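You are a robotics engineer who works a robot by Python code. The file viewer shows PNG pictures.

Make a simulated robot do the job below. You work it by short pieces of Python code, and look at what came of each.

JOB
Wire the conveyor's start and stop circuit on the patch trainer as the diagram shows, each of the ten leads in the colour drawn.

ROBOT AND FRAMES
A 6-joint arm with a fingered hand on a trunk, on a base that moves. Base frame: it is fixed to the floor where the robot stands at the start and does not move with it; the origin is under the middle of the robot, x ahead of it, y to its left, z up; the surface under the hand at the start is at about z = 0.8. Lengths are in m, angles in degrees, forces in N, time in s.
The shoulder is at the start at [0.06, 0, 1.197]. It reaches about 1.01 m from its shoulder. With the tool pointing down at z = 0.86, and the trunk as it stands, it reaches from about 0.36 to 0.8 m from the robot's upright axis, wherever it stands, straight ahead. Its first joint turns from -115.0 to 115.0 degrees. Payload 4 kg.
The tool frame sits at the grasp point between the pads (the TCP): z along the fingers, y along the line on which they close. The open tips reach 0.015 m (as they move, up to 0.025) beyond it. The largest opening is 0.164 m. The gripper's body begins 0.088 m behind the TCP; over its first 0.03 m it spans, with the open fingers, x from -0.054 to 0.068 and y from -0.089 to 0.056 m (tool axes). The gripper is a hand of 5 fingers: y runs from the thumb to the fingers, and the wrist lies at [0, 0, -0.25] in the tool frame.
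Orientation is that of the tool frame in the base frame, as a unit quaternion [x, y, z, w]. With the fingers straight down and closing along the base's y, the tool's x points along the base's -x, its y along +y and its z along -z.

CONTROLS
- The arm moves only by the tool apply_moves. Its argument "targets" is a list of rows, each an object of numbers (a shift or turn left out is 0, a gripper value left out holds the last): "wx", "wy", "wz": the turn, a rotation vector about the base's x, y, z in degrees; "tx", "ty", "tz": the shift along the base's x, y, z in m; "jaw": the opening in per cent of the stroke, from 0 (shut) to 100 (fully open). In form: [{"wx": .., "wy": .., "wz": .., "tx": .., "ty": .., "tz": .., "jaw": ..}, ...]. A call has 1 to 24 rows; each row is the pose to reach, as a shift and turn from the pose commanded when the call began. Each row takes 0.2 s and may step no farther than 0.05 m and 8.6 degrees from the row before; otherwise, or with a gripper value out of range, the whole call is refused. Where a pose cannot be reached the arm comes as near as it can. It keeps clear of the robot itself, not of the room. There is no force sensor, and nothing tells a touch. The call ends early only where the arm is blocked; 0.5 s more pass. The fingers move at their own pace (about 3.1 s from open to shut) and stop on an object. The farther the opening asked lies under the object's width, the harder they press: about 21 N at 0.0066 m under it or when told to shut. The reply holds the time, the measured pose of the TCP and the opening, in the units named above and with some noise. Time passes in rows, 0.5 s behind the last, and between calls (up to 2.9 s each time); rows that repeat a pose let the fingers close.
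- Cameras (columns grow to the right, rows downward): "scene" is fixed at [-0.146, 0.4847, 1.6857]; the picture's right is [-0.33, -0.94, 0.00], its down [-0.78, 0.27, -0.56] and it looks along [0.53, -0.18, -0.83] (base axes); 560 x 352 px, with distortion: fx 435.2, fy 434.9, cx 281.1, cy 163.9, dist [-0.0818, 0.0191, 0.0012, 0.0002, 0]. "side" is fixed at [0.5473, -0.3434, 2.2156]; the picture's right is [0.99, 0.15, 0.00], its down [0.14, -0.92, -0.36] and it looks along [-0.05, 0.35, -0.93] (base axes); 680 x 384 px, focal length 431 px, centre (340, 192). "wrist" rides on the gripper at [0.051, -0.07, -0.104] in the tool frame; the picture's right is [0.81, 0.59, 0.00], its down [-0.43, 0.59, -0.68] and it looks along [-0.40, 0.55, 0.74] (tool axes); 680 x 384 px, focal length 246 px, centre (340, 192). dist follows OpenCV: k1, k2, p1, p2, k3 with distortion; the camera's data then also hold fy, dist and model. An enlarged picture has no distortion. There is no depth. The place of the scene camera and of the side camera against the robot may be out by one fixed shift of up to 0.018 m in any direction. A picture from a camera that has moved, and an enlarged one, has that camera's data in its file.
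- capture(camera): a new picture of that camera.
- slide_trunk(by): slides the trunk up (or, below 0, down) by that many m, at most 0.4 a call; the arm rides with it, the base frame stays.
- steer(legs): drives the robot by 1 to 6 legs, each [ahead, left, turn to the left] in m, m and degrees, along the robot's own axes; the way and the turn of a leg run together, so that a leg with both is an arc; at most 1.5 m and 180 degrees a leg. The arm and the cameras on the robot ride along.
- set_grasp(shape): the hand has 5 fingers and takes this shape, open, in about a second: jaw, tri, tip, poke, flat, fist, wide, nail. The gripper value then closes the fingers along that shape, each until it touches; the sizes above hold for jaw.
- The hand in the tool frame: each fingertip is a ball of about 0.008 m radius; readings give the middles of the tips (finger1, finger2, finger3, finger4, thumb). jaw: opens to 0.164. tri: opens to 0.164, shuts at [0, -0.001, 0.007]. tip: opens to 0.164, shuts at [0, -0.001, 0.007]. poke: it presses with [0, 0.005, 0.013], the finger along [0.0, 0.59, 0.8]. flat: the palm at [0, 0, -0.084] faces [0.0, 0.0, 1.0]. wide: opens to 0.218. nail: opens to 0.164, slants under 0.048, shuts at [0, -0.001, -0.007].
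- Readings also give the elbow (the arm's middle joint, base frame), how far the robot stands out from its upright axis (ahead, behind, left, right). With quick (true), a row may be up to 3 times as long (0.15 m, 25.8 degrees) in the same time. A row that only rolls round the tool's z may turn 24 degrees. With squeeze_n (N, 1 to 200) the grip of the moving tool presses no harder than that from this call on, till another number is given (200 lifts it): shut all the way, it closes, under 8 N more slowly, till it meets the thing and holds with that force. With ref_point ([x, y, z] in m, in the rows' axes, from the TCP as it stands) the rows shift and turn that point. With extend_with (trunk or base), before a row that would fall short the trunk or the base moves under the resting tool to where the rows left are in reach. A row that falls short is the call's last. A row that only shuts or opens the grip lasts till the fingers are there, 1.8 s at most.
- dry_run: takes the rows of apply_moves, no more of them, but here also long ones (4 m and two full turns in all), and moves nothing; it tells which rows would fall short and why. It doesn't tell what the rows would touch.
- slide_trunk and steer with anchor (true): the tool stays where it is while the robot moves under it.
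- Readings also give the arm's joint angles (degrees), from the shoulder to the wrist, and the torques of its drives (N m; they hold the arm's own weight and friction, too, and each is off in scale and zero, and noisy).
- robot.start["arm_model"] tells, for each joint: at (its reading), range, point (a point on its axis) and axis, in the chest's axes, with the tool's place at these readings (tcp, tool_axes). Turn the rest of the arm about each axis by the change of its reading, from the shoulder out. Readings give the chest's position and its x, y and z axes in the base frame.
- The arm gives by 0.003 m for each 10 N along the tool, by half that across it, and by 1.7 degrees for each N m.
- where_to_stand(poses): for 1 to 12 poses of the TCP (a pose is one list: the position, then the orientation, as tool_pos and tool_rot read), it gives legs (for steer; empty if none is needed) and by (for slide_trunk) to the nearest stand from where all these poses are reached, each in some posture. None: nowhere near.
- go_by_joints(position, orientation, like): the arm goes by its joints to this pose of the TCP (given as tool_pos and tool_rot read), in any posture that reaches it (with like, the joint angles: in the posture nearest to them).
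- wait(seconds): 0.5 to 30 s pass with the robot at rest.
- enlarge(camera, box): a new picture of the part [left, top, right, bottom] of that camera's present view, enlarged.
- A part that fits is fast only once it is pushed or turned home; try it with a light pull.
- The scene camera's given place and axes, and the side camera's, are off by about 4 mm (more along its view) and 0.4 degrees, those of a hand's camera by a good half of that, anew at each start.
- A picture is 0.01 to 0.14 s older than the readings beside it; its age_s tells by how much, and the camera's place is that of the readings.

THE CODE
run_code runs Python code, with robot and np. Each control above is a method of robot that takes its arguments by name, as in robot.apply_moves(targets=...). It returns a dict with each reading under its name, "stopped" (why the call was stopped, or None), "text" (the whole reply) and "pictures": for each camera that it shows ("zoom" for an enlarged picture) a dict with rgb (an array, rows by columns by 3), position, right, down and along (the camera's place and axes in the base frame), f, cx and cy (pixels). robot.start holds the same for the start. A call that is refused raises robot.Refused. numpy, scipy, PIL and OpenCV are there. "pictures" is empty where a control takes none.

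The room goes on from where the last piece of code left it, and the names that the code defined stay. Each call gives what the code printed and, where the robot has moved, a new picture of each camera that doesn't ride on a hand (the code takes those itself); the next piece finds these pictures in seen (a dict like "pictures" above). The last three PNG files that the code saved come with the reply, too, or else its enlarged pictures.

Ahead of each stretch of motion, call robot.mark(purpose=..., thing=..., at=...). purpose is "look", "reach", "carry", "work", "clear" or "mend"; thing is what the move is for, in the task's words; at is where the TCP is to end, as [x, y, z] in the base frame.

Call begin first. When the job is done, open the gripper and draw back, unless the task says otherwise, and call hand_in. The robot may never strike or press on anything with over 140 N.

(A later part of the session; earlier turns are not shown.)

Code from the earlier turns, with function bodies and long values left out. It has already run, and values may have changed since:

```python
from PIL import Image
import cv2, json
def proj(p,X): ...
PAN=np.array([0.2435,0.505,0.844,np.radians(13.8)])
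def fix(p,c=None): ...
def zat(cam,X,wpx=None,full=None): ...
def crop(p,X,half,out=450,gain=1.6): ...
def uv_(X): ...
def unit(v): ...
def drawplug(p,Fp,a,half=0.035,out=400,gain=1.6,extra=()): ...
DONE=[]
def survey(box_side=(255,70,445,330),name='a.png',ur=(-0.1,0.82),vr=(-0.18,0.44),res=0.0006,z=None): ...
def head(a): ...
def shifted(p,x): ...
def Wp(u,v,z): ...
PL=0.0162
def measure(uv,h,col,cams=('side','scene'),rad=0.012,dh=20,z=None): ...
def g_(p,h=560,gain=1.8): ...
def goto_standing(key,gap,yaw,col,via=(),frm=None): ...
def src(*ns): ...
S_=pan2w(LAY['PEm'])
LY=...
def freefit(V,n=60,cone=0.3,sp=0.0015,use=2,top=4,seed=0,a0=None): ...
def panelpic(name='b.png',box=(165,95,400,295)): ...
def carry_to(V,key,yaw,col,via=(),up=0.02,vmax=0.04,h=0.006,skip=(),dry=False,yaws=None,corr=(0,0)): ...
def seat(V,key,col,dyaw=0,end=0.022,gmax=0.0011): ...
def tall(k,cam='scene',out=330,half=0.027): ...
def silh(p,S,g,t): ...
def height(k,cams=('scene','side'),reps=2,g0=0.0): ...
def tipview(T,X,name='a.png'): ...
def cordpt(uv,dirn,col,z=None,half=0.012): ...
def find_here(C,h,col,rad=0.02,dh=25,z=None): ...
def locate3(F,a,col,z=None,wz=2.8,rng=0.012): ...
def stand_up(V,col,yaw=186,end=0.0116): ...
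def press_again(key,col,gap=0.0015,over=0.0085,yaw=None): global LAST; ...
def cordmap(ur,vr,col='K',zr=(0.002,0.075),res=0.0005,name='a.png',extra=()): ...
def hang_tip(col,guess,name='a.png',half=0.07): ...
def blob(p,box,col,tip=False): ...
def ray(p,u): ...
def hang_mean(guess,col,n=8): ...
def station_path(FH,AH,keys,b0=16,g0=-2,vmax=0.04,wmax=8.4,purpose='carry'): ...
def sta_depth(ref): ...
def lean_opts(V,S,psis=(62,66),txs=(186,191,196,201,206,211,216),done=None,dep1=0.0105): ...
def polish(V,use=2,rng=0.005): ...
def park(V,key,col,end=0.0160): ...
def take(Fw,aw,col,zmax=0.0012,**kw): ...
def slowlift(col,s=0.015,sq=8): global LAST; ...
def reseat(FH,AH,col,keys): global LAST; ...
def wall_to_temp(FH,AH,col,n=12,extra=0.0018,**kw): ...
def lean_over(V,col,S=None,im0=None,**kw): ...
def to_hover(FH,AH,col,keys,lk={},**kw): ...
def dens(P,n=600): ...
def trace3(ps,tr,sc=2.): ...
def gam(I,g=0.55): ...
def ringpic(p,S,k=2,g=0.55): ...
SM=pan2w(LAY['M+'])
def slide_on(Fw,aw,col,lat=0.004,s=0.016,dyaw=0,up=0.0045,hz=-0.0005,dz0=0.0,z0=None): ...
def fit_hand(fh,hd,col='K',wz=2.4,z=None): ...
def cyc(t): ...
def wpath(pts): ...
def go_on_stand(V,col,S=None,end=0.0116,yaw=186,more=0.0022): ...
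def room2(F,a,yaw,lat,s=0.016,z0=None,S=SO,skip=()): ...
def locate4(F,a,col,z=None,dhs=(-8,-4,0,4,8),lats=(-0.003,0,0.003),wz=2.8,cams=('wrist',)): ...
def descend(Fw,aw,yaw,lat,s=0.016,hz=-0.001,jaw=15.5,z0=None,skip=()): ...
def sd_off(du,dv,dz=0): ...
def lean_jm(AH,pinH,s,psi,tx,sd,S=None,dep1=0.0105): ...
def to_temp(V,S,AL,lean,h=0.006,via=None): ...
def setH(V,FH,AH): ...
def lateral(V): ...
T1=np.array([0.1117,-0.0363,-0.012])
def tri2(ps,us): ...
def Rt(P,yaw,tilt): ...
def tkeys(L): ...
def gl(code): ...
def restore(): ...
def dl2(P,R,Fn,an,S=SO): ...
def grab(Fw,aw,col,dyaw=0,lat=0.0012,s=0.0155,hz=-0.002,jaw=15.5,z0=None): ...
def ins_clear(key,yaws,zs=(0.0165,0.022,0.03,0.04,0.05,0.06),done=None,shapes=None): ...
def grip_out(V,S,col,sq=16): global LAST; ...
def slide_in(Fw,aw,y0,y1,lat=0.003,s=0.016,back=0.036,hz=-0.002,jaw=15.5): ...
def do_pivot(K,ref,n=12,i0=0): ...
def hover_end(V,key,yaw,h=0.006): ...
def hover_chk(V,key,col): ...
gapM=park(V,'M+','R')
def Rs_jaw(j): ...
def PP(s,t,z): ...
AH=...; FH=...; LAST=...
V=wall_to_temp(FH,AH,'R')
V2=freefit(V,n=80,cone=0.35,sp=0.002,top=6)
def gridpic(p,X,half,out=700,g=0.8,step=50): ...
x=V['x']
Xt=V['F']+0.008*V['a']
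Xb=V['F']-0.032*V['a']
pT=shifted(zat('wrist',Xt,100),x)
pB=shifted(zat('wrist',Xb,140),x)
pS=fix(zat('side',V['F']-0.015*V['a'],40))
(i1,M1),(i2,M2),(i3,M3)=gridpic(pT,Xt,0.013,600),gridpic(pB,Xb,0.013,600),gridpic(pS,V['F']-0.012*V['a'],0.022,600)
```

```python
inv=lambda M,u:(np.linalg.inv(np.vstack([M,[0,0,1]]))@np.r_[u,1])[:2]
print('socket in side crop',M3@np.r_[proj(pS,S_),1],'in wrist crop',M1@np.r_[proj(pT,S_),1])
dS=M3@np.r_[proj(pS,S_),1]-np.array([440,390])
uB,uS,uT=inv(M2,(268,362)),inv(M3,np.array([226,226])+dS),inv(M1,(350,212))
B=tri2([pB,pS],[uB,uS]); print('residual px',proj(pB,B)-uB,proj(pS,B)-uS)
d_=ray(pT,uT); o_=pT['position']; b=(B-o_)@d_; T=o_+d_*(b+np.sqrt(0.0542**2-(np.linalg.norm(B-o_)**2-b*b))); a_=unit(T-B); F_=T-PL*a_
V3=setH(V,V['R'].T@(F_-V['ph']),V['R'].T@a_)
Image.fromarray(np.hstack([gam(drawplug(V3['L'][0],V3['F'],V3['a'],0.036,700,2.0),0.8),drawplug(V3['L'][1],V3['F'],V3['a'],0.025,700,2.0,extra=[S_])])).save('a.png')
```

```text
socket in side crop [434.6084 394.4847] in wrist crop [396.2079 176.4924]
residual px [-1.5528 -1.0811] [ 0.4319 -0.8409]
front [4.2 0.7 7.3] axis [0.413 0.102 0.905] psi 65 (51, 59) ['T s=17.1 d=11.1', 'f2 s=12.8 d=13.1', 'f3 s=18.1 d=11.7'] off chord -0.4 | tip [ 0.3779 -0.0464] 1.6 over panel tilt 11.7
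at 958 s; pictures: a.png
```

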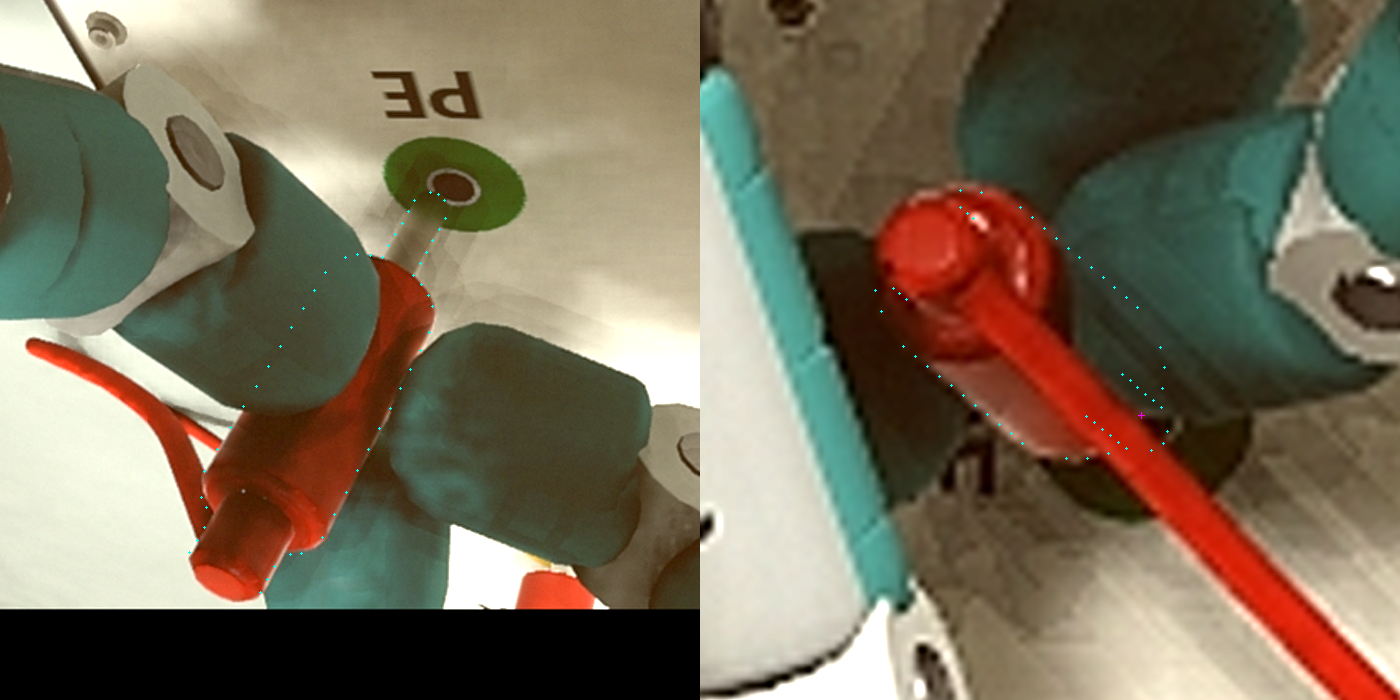

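```python
def hand_fit(V,pT,pB,pS,uT,uB,uS):
    B=tri2([pB,pS],[uB,uS]); d_=ray(pT,uT); o_=pT['position']; b=(B-o_)@d_; T=o_+d_*(b+np.sqrt(0.0542**2-(np.linalg.norm(B-o_)**2-b*b))); a_=unit(T-B)
    return setH(V,V['R'].T@(T-PL*a_-V['ph']),V['R'].T@a_)
V,ok=stand_up(V3,'R'); print(ok)
```

```text
t 959.4 width 0.0108 
wrist tied to ['PEm'] shift [-0.5  1.2 -1.1] [0.01 0.02 0.01] rms 0.0
front [4.4 0.7 7.7] axis [0.412 0.095 0.906] psi 65 (28, 28) ['T s=17.4 d=11.2', 'f2 s=13.3 d=13.1', 'f3 s=18.5 d=11.6'] off chord -0.5 | tip [ 0.3756 -0.0467] -2.3 over panel tilt 11.3
t 961.1 width 0.0093 
no sockets seen
front [ 4.3 -2.   6.4] axis [ 0.453 -0.089  0.887] psi 63 (23, 24) ['T s=14.1 d=11.5', 'f2 s=14.1 d=13.0', 'f3 s=19.4 d=10.7'] off chord -0.4 | tip [ 0.3756 -0.0473] -10.4 over panel tilt 2.8
rows 8 joint margin 6 chest 0.120 step 40 min q5 11 end [ 19.  30. 130.   0.  20. -25.] {'panel': 6, 'table': 12}
t 963.5 err mm [ 2.2 -0.1 -1.5] deg 0.51 width 0.0246 q [19.0, 28.8, 0.0, 130.6, 0.6, 20.2, -26.1]
wrist tied to ['24'] shift [-0.3 -0.1 -0.3] [-0.    0.01  0.  ] rms 0.0
front [-0.6  0.2 17.9] axis [0.031 0.03  0.999] psi 88 (27, 29) ['T s=26.4 d=19.5', 'f2 s=23.4 d=21.2', 'f3 s=24.9 d=19.8'] off chord -4.7 | tip [ 0.3758 -0.0468] -9.8 over panel tilt 2.7
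True
at 963 s; pictures: scene, side, b.png, a.png
```

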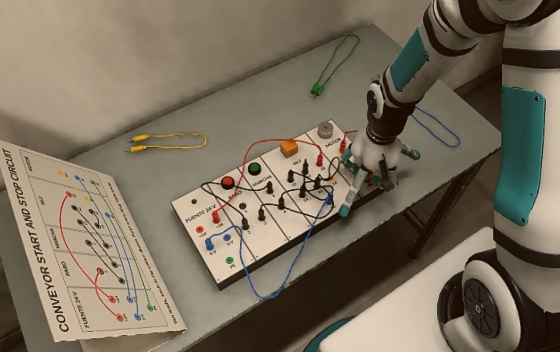

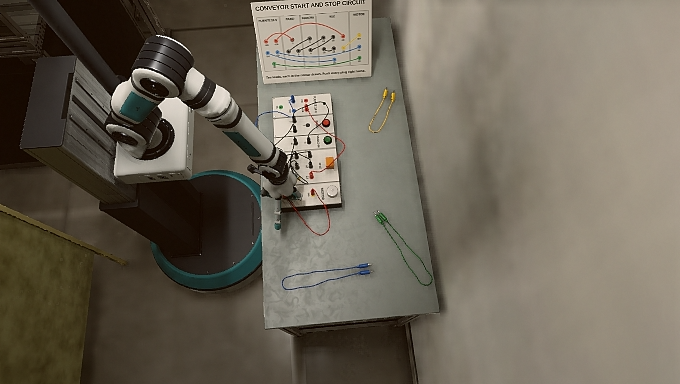

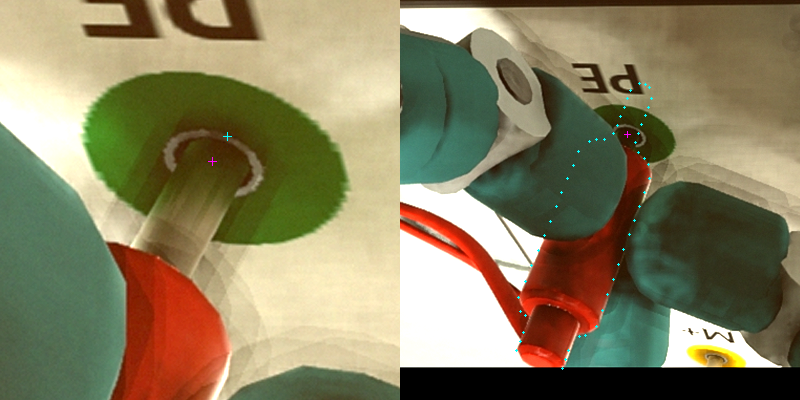

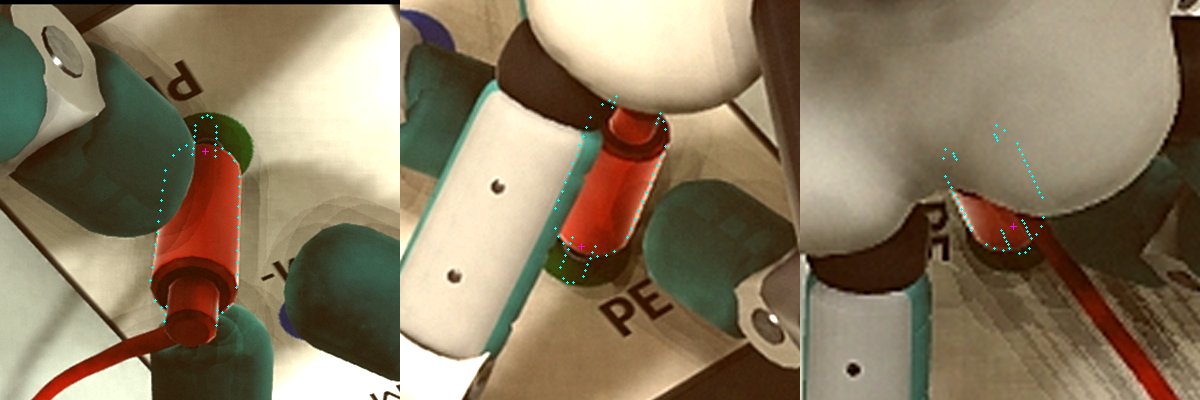

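```python
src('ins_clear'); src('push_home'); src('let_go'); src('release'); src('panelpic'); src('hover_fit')
print(ins_clear('1',range(99,121,3)))
ims=[g_(zat(c,Wp(0.10,0.04,PAN[2]+0.03),w),600,1.4) for c,w in (('scene',150),('side',120))]; Image.fromarray(np.hstack(ims)).save('a.png')
```

```text
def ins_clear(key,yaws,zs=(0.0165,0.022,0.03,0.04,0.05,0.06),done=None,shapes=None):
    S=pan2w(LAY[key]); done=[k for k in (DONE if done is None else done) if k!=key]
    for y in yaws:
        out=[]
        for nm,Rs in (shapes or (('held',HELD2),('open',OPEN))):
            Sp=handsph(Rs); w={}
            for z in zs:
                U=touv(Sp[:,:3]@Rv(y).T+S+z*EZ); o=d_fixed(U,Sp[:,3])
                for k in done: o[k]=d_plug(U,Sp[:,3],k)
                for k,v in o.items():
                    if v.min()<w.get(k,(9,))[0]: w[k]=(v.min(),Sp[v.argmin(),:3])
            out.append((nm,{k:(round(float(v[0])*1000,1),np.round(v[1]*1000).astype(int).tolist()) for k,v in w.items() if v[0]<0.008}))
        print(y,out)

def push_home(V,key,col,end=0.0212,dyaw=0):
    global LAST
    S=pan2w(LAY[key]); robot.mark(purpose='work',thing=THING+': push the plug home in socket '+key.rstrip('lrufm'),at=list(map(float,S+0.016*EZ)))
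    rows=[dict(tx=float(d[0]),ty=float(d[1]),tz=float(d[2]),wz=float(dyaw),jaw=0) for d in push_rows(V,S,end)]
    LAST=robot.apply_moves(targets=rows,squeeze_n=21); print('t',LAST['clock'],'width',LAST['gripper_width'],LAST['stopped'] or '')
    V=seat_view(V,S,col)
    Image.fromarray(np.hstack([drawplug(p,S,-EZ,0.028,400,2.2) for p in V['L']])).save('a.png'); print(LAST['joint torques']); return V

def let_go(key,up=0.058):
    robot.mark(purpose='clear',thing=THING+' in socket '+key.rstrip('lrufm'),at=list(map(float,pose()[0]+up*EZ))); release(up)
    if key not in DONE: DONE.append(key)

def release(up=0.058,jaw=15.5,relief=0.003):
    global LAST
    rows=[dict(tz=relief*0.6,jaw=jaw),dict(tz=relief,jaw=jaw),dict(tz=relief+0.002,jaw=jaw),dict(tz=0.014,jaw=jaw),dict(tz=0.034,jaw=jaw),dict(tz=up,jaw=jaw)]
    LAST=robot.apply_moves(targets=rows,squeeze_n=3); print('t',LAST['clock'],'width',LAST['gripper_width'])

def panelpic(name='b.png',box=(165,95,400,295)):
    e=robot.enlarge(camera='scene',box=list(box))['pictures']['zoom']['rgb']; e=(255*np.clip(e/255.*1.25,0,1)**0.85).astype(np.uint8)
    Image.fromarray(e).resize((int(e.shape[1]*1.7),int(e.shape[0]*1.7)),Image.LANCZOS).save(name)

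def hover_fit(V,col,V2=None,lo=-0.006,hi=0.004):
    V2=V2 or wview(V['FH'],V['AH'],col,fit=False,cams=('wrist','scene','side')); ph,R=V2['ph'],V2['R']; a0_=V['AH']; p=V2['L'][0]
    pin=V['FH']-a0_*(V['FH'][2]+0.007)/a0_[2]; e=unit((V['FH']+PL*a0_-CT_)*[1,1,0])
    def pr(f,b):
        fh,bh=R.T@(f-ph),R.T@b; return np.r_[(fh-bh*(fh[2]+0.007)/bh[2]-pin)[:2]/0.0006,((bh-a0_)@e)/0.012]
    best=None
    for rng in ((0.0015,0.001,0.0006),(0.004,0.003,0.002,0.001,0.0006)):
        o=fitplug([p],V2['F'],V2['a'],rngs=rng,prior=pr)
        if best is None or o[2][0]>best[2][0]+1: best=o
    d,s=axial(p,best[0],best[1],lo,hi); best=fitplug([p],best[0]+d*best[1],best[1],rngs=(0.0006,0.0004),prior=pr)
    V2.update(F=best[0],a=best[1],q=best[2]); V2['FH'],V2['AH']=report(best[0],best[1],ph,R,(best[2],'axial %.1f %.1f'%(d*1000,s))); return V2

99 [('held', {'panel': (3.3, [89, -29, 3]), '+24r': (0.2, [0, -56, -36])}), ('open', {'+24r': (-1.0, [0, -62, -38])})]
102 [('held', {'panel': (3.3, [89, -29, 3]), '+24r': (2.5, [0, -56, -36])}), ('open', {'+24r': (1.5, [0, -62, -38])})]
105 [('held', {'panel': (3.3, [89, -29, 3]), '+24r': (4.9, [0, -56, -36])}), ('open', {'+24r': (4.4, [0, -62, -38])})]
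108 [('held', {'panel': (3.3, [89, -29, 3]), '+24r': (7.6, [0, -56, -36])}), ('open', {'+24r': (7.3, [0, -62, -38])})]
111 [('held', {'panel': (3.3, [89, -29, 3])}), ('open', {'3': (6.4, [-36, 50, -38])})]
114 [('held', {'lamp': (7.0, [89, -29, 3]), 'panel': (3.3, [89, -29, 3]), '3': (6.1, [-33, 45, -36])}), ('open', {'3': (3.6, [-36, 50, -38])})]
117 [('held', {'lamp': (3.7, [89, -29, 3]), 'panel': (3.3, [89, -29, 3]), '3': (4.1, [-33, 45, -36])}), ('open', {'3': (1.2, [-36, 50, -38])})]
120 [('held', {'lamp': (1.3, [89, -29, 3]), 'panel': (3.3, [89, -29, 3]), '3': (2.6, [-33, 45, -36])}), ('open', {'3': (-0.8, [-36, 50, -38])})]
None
at 963 s; pictures: none, as the robot has not moved
```

```python
ims=[g_(zat(c,Wp(0.10,0.04,PAN[2]+0.03),w),600,1.4) for c,w in (('scene',150),('side',120))]; print([i.shape for i in ims]); Image.fromarray(np.hstack(ims)).save('b.png')
```

```text
[(600, 960, 3), (600, 1062, 3)]
at 963 s; pictures: none, as the robot has not moved
```

```python
Image.fromarray(ims[0]).save('a.png'); Image.fromarray(ims[1]).save('b.png')
```

```text
at 963 s; pictures: a.png, b.png
```

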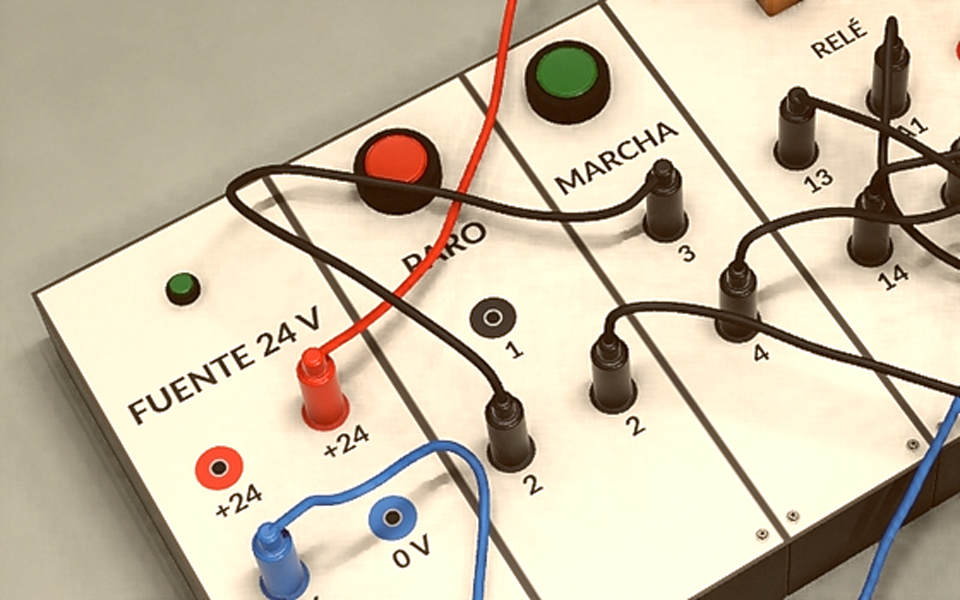

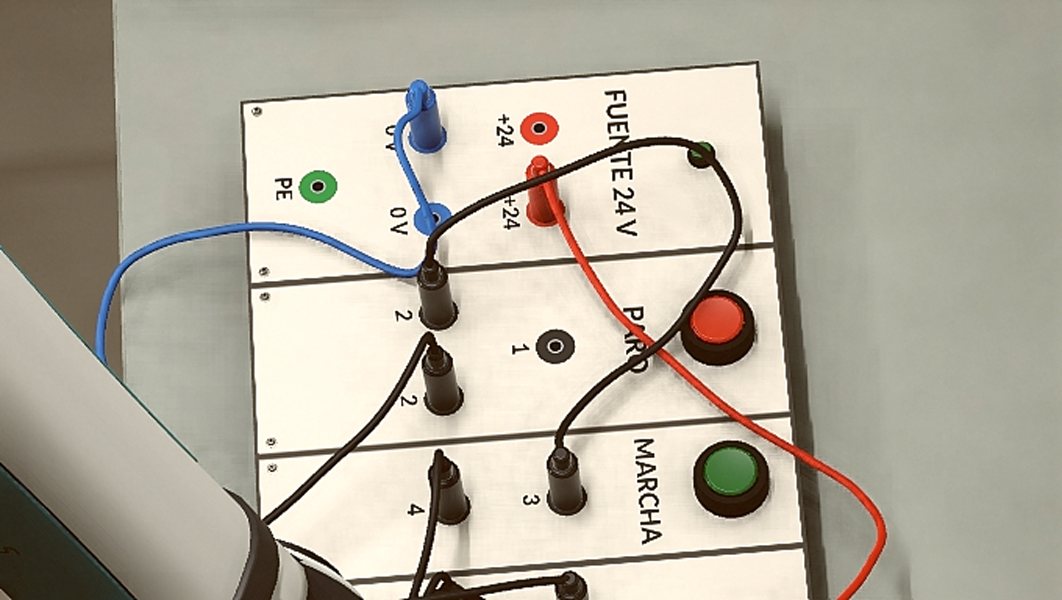

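```python
V=grip_out(V,S_,'R')
if V['q'][0]>15:
    V=carry_to(V,'1',110,'R',via=[(0.368,-0.042,0.10),(0.31,-0.02,0.15),(0.2,0.02,0.15),(0.113,0.045,0.112)],yaws=[184,165,130,111])
    panelpic()
```

```text
centre [-0.1 -1.5  1.3]
shut 965.1 0.0064
t 966.3 width 0.0059 
wrist tied to ['PEm', '24'] shift [-0.8 -1.1 -1.1] [ 0.    0.01 -0.05] rms 0.2
front [ 0.9  1.  18.9] axis [0.021 0.01  1.   ] psi 89 ((26, 27), 'axial -0.2 3.6') ['T s=25.7 d=11.2', 'f2 s=25.9 d=10.1', 'f3 s=26.5 d=12.0'] off chord -4.0 | tip [ 0.3767 -0.047 ] 9.3 over panel tilt 1.5
front [ 0.9  0.9 18.9] axis [0.022 0.011 1.   ] psi 89 ((26, 26), 'axial -0.2 3.6') ['T s=25.6 d=11.2', 'f2 s=25.9 d=10.1', 'f3 s=26.5 d=12.0'] off chord -4.0 | tip [ 0.3767 -0.047 ] 9.4 over panel tilt 1.5
rows 15 joint margin 16 chest 0.146 step 12 min q5 25 end [-18.  36. 113.   0.  31.  88.] {'lamp': 27, 'panel': 28, '+24r': 22, '3': 24, '2l': 24, '2r': 26}
t 969.6 err mm [-1.2  1.4  0.4] deg 0.12 width 0.0059 q [-17.8, 34.8, 0.0, 113.9, 0.4, 31.3, 87.3]
wrist tied to ['0Vr', '1', 'PEf'] shift [-1.7  1.2 -2.1] [ 0.01 -0.   -0.02] rms 0.1
front [ 0.6  0.7 20. ] axis [ 0.013 -0.002  1.   ] psi 89 ((28, 29), 'axial -0.2 4.2') ['T s=26.6 d=11.3', 'f2 s=27.2 d=10.1', 'f3 s=27.6 d=11.9'] off chord -3.9 | tip [0.1031 0.0434] 5.0 over panel tilt 0.7
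tip off the hole [-2.1 -3.7  5. ]
at 970 s; pictures: scene, side, a.png, b.png
```

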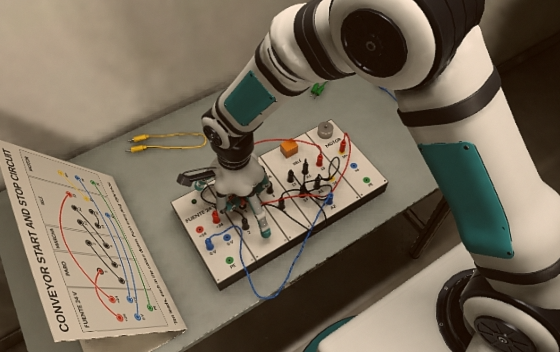

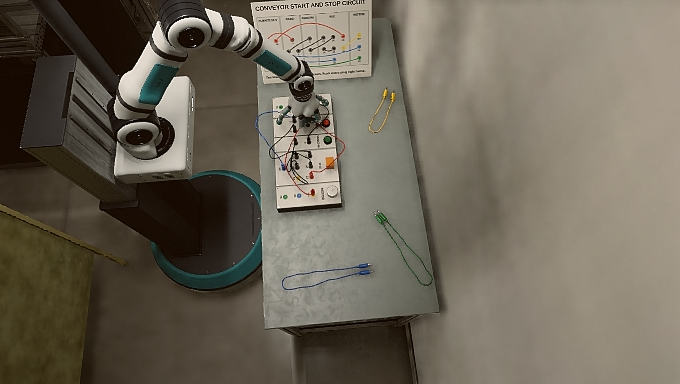

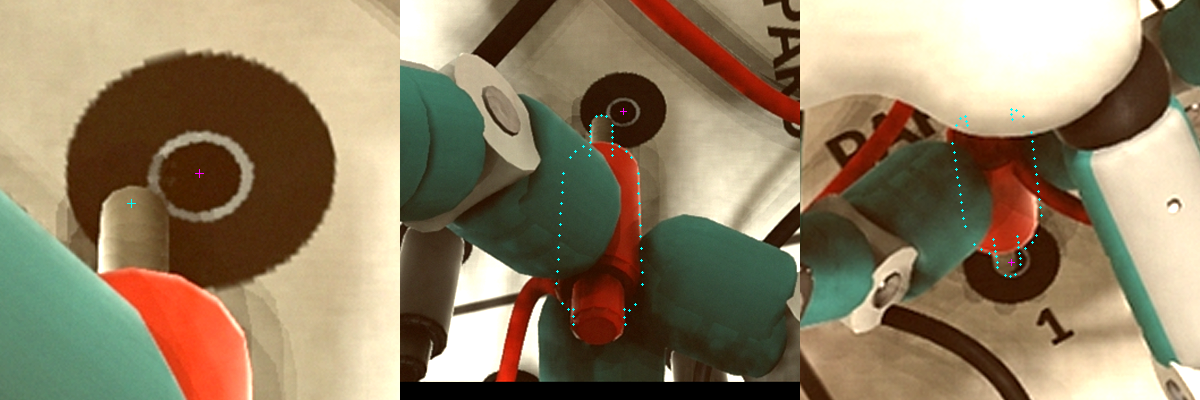

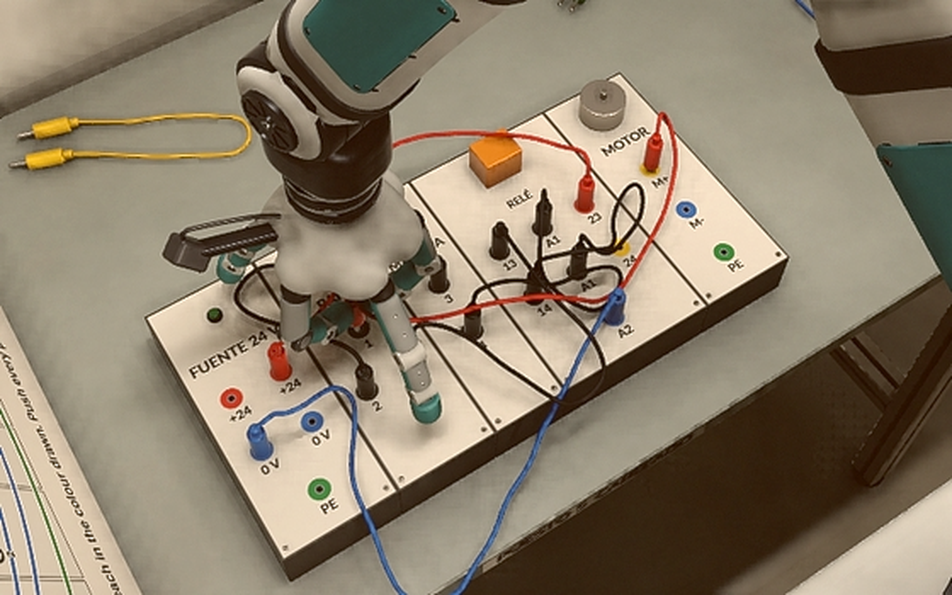

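```python
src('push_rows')
V=seat(V,'1','R',end=0.025)
```

```text
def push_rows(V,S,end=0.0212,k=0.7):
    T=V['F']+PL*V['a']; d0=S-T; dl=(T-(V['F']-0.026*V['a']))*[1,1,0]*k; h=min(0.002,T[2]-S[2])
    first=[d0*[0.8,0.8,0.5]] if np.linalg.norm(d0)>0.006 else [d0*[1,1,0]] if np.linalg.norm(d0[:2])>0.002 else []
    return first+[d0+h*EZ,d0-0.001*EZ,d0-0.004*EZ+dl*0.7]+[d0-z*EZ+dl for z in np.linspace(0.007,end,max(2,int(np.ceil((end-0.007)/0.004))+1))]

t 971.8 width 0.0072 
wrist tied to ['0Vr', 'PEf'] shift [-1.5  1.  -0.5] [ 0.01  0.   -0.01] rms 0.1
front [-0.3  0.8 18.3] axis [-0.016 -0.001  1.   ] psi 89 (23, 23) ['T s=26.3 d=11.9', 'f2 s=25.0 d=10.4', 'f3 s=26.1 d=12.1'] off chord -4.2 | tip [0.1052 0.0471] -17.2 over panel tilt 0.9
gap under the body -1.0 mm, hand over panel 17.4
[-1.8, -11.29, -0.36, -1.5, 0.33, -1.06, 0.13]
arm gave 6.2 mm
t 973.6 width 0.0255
at 974 s; pictures: scene, side, a.png, b.png
```

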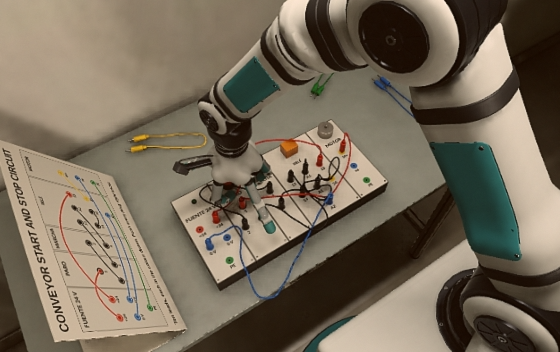

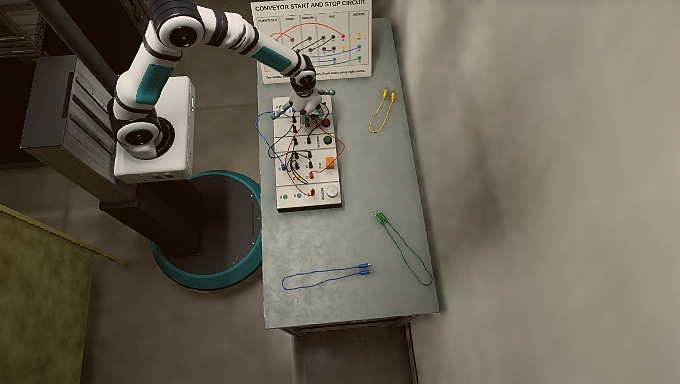

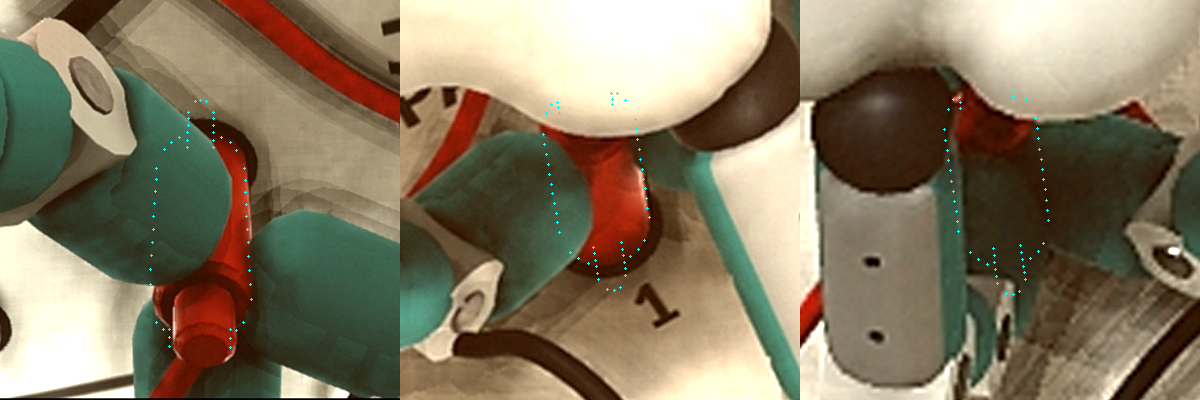

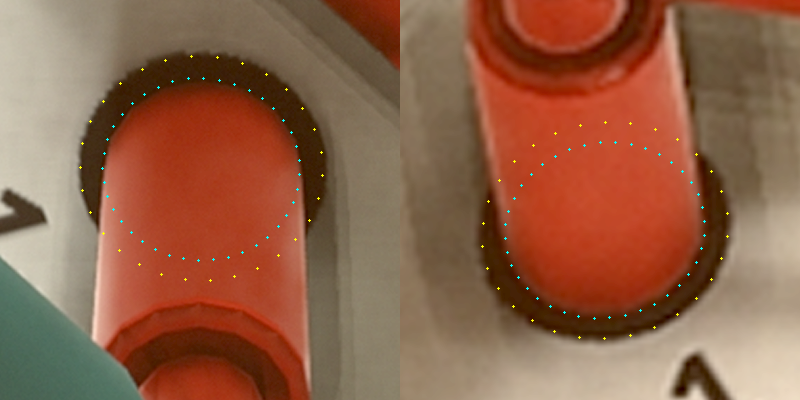

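```python
ins_clear('+24l',[84,90,96,207,210,213,216,219])
V=goto_standing('M+',gapM,203,'R',via=[(0.112,0.047,0.125,113),(0.2,0.05,0.16,145),(0.33,0.048,0.15,190)])
print(height('1'))
panelpic()
```

```text
84 [('held', {'panel': (3.3, [89, -29, 3]), '+24r': (4.8, [19, 25, -13])}), ('open', {'+24r': (3.8, [19, 26, -9])})]
90 [('held', {'panel': (4.0, [89, -29, 3])}), ('open', {'+24r': (7.1, [-19, 26, -9])})]
96 [('held', {'panel': (3.3, [-89, -29, 3]), '+24r': (4.8, [-19, 25, -13])}), ('open', {'+24r': (3.8, [-19, 26, -9])})]
207 [('held', {'panel': (3.3, [-89, -29, 3]), '0Vl': (7.6, [0, -40, -20]), '1': (2.5, [-89, -29, 3])}), ('open', {'0Vl': (6.0, [0, -40, -13]), '1': (4.4, [-108, -35, -20])})]
210 [('held', {'panel': (3.3, [-89, -29, 3]), '1': (6.9, [-89, -29, 3])}), ('open', {})]
213 [('held', {'panel': (3.3, [-89, -29, 3])}), ('open', {})]
216 [('held', {'panel': (3.3, [-89, -29, 3])}), ('open', {})]
219 [('held', {'panel': (3.3, [-89, -29, 3])}), ('open', {'button': (4.4, [-112, -36, -12])})]
rows 17 joint margin 30 chest 0.201 step 11 min q5 29 end [ 15.  38. 114.   0.  29. -39.] {'motor': 9, 'panel': 21, '23': 21, 'A2': 9, 'A1l': 18}
t 977.3 err mm [-2.6 -1.8  4.3] deg 0.69 width 0.0245 q [15.3, 36.2, 0.0, 114.3, 0.2, 29.9, -38.6]
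wrist tied to ['M-', '24'] shift [-0.6 -0.3 -0.8] [-0.    0.01 -0.02] rms 0.1
front [-2.1  4.2 21.4] axis [-0.007  0.016  1.   ] psi 89 (29, 31) ['T s=28.7 d=23.6', 'f2 s=28.2 d=19.4', 'f3 s=29.4 d=16.4'] off chord -5.6 | tip [0.3759 0.0474] -10.4 over panel tilt 0.5
(np.float64(-0.41350063207623844), array([-0.1302,  0.3548]), [[17, 10, 5, 11], [17, 7, 8, 11]], 0.10371174873621104)
at 977 s; pictures: scene, side, a.png, b.png
```

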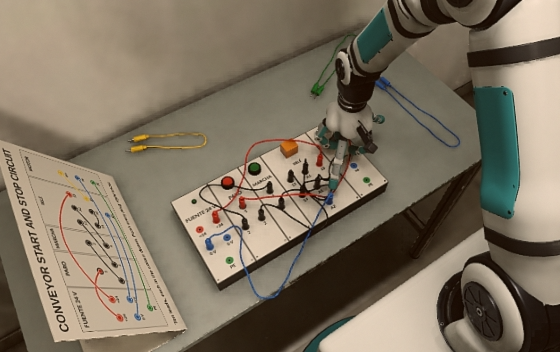

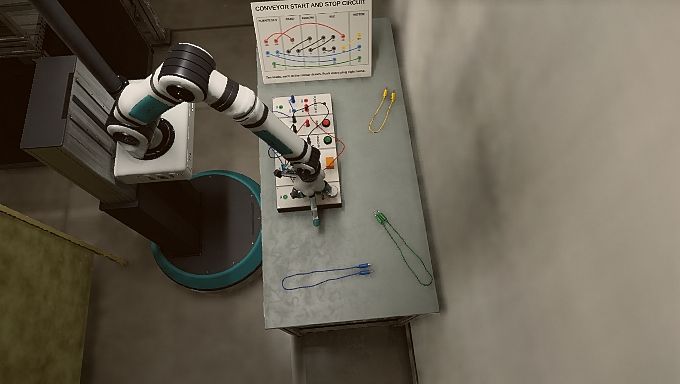

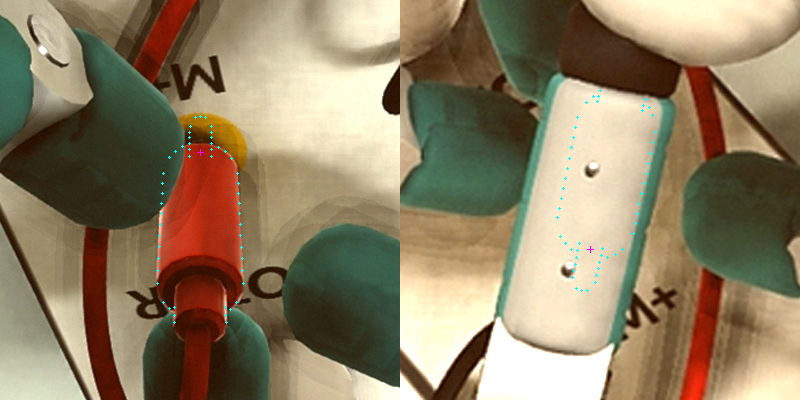

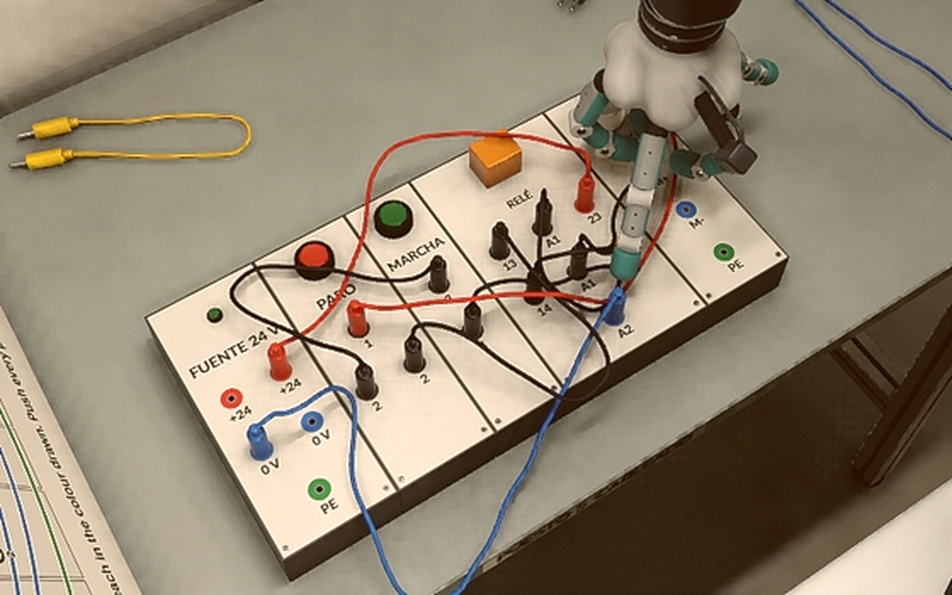

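```python
DONE.remove('M+'); V=grip_out(V,SM,'R')
if V['q'][0]>15:
    V=carry_to(V,'+24l',214,'R',via=[(0.365,0.05,0.11),(0.28,0.085,0.16),(0.12,0.105,0.16),(0.012,0.058,0.118)],yaws=[204,207,211,214])
    panelpic()
```

```text
centre [ 4.1  0.7 -2.2]
shut 979.0 0.0062
t 980.3 width 0.006 
wrist tied to ['M-', '24', 'M+'] shift [-1.3  0.7 -0.1] [ 0.03  0.03 -0.07] rms 0.2
front [-0.   0.7 19.3] axis [-0.003  0.003  1.   ] psi 90 ((29, 33), 'axial 0.0 4.9') ['T s=26.1 d=12.1', 'f2 s=26.1 d=11.2', 'f3 s=26.1 d=12.2'] off chord -3.7 | tip [0.3746 0.0488] 7.5 over panel tilt 0.2
front [ 0.   0.6 19.2] axis [-0.003  0.002  1.   ] psi 90 ((28, 32), 'axial 0.6 4.4') ['T s=25.9 d=12.1', 'f2 s=26.0 d=11.2', 'f3 s=26.0 d=12.2'] off chord -3.7 | tip [0.3745 0.0488] 7.7 over panel tilt 0.3
rows 17 joint margin 32 chest 0.216 step 4 min q5 33 end [-29.  40. 105.  -0.  35.  -5.] {'button': 25, 'panel': 28, '0Vl': 15, '+24r': 20, 'A1l': 23, '1': 14}
t 984.1 err mm [-1.1 -0.5  0.6] deg 0.32 width 0.0059 q [-28.9, 38.8, 0.0, 105.7, -0.2, 35.1, -5.2]
wrist tied to ['0Vr', '+24l'] shift [-0.5  1.3 -1. ] [ 0.02  0.01 -0.01] rms 0.1
front [-0.2  1.  19.8] axis [0.002 0.009 1.   ] psi 89 ((30, 31), 'axial -0.0 5.2') ['T s=26.6 d=12.3', 'f2 s=26.5 d=11.3', 'f3 s=26.5 d=11.9'] off chord -3.4 | tip [-0.0022  0.0469] 6.7 over panel tilt 0.8
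tip off the hole [-2.2 -0.2  6.7]
at 984 s; pictures: scene, side, a.png, b.png
```

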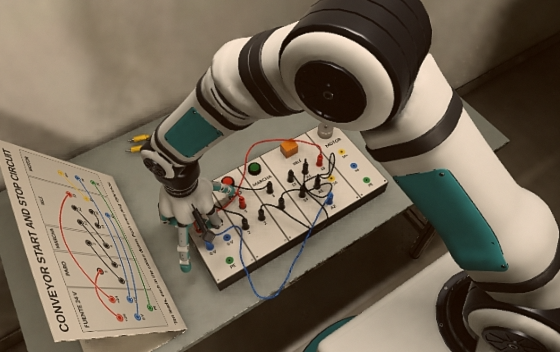

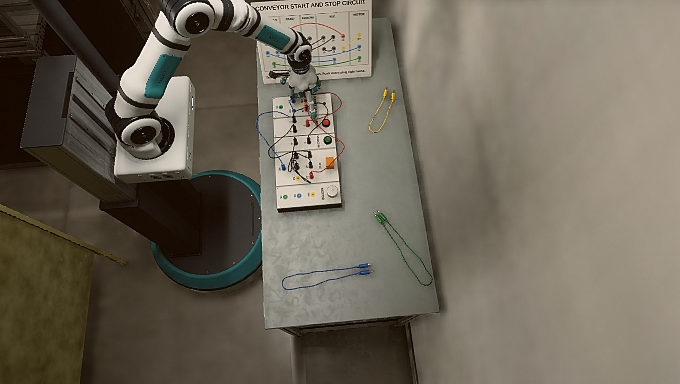

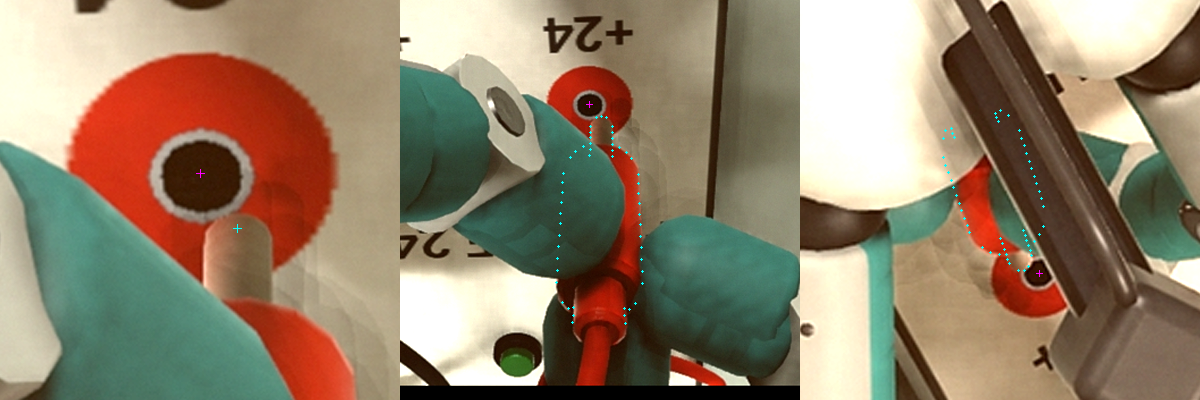

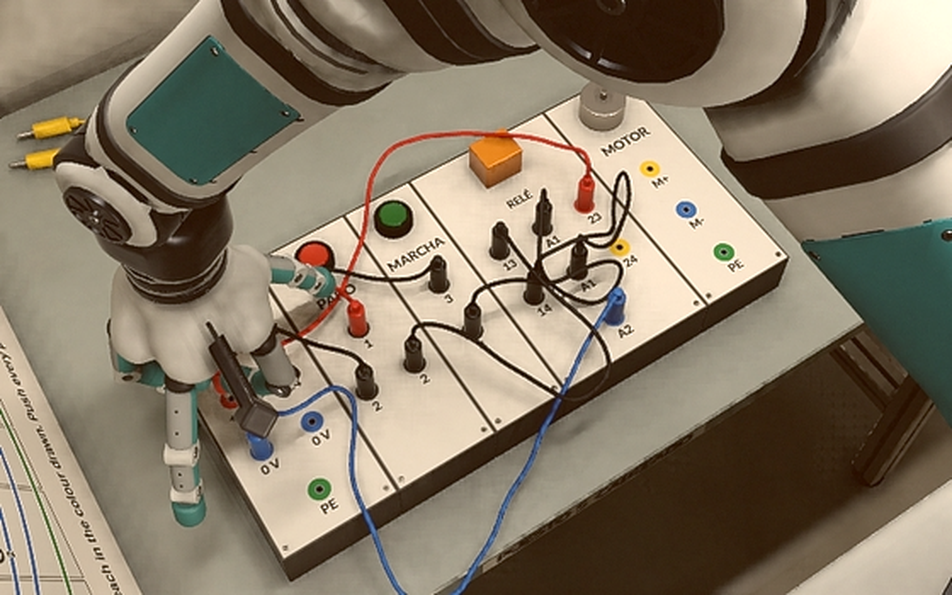

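```python
V=seat(V,'+24l','R',end=0.025)
```

```text
t 986.3 width 0.0076 
wrist tied to ['0Vr'] shift [-1.9  0.5 -0.7] [ 0.01  0.02 -0.  ] rms 0.0
front [ 0.3 -0.1 17.7] axis [ 0.008 -0.012  1.   ] psi 89 (15, 17) ['T s=26.1 d=11.1', 'f2 s=25.8 d=10.9', 'f3 s=26.3 d=12.4'] off chord -3.7 | tip [0.     0.0471] -17.1 over panel tilt 0.3
gap under the body -0.9 mm, hand over panel 16.7
[-0.58, -12.73, -0.85, -1.49, 0.05, -0.53, 0.14]
arm gave 5.8 mm
t 988.0 width 0.0251
at 988 s; pictures: scene, side, a.png, b.png
```

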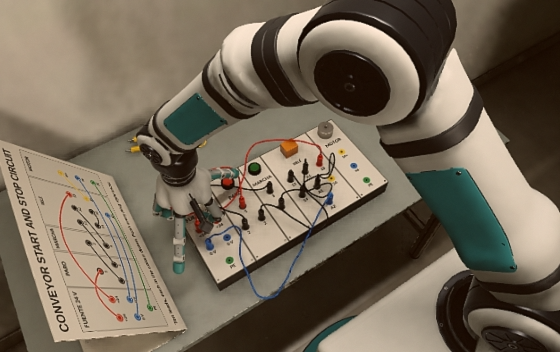

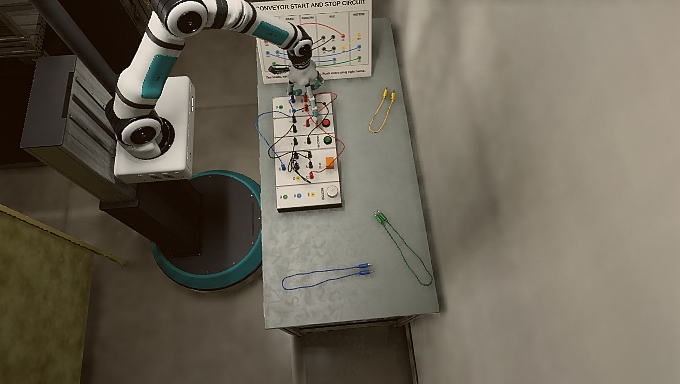

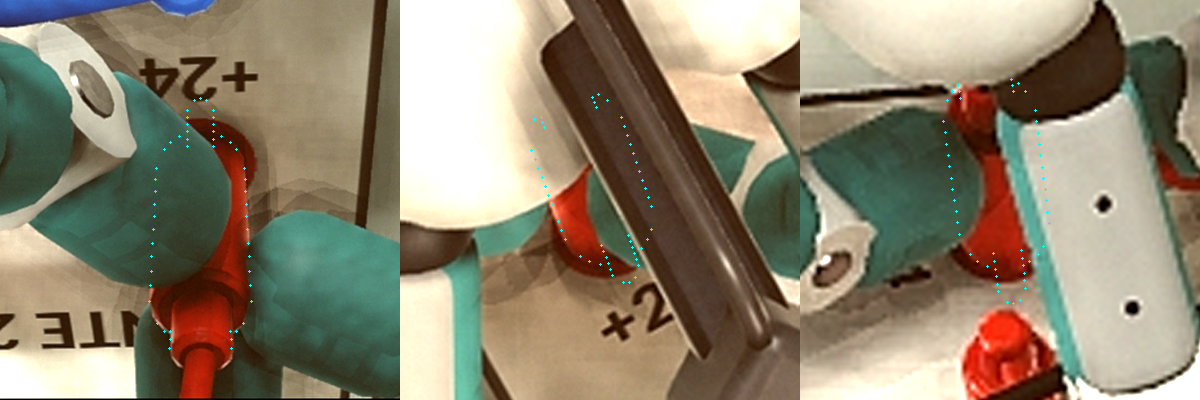

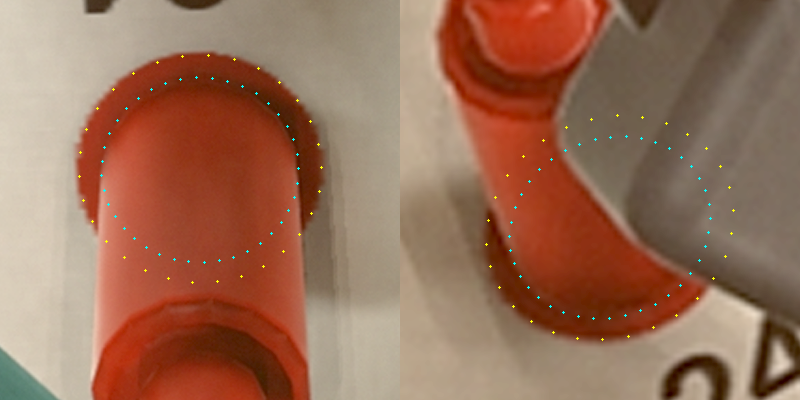

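```python
THING='yellow lead'; LY.pop('Ra1',None)
F1,a1,i1=measure((-0.016,0.381),162,'Y',cams=('side',)); F2,a2,i2=measure((-0.033,0.354),160,'Y',cams=('side',))
LY['Y1']=(tuple(uv_(F1)[:2]),head(a1)); LY['Y2']=(tuple(uv_(F2)[:2]),head(a2))
ts=survey()
w=robot.capture(camera='wrist')['pictures']['wrist']; Image.fromarray(gam(w['rgb'],0.8)).resize((1020,576)).save('b.png')
Image.fromarray(g_(zat('side',Wp(0.02,0.08,PAN[2]+0.06),120),600,1.4)).save('c.png')
print(T1, LAST['fingertips']); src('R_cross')
```

```text
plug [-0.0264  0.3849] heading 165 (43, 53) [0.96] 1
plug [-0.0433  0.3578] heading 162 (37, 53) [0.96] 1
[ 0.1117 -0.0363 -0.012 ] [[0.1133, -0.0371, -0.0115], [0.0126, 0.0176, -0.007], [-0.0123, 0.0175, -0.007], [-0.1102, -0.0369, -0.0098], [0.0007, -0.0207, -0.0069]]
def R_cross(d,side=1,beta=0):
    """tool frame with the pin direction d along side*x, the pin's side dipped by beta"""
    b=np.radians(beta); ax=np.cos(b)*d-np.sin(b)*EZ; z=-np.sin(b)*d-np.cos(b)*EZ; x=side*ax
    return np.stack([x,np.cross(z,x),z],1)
at 988 s; pictures: a.png, b.png, c.png
```

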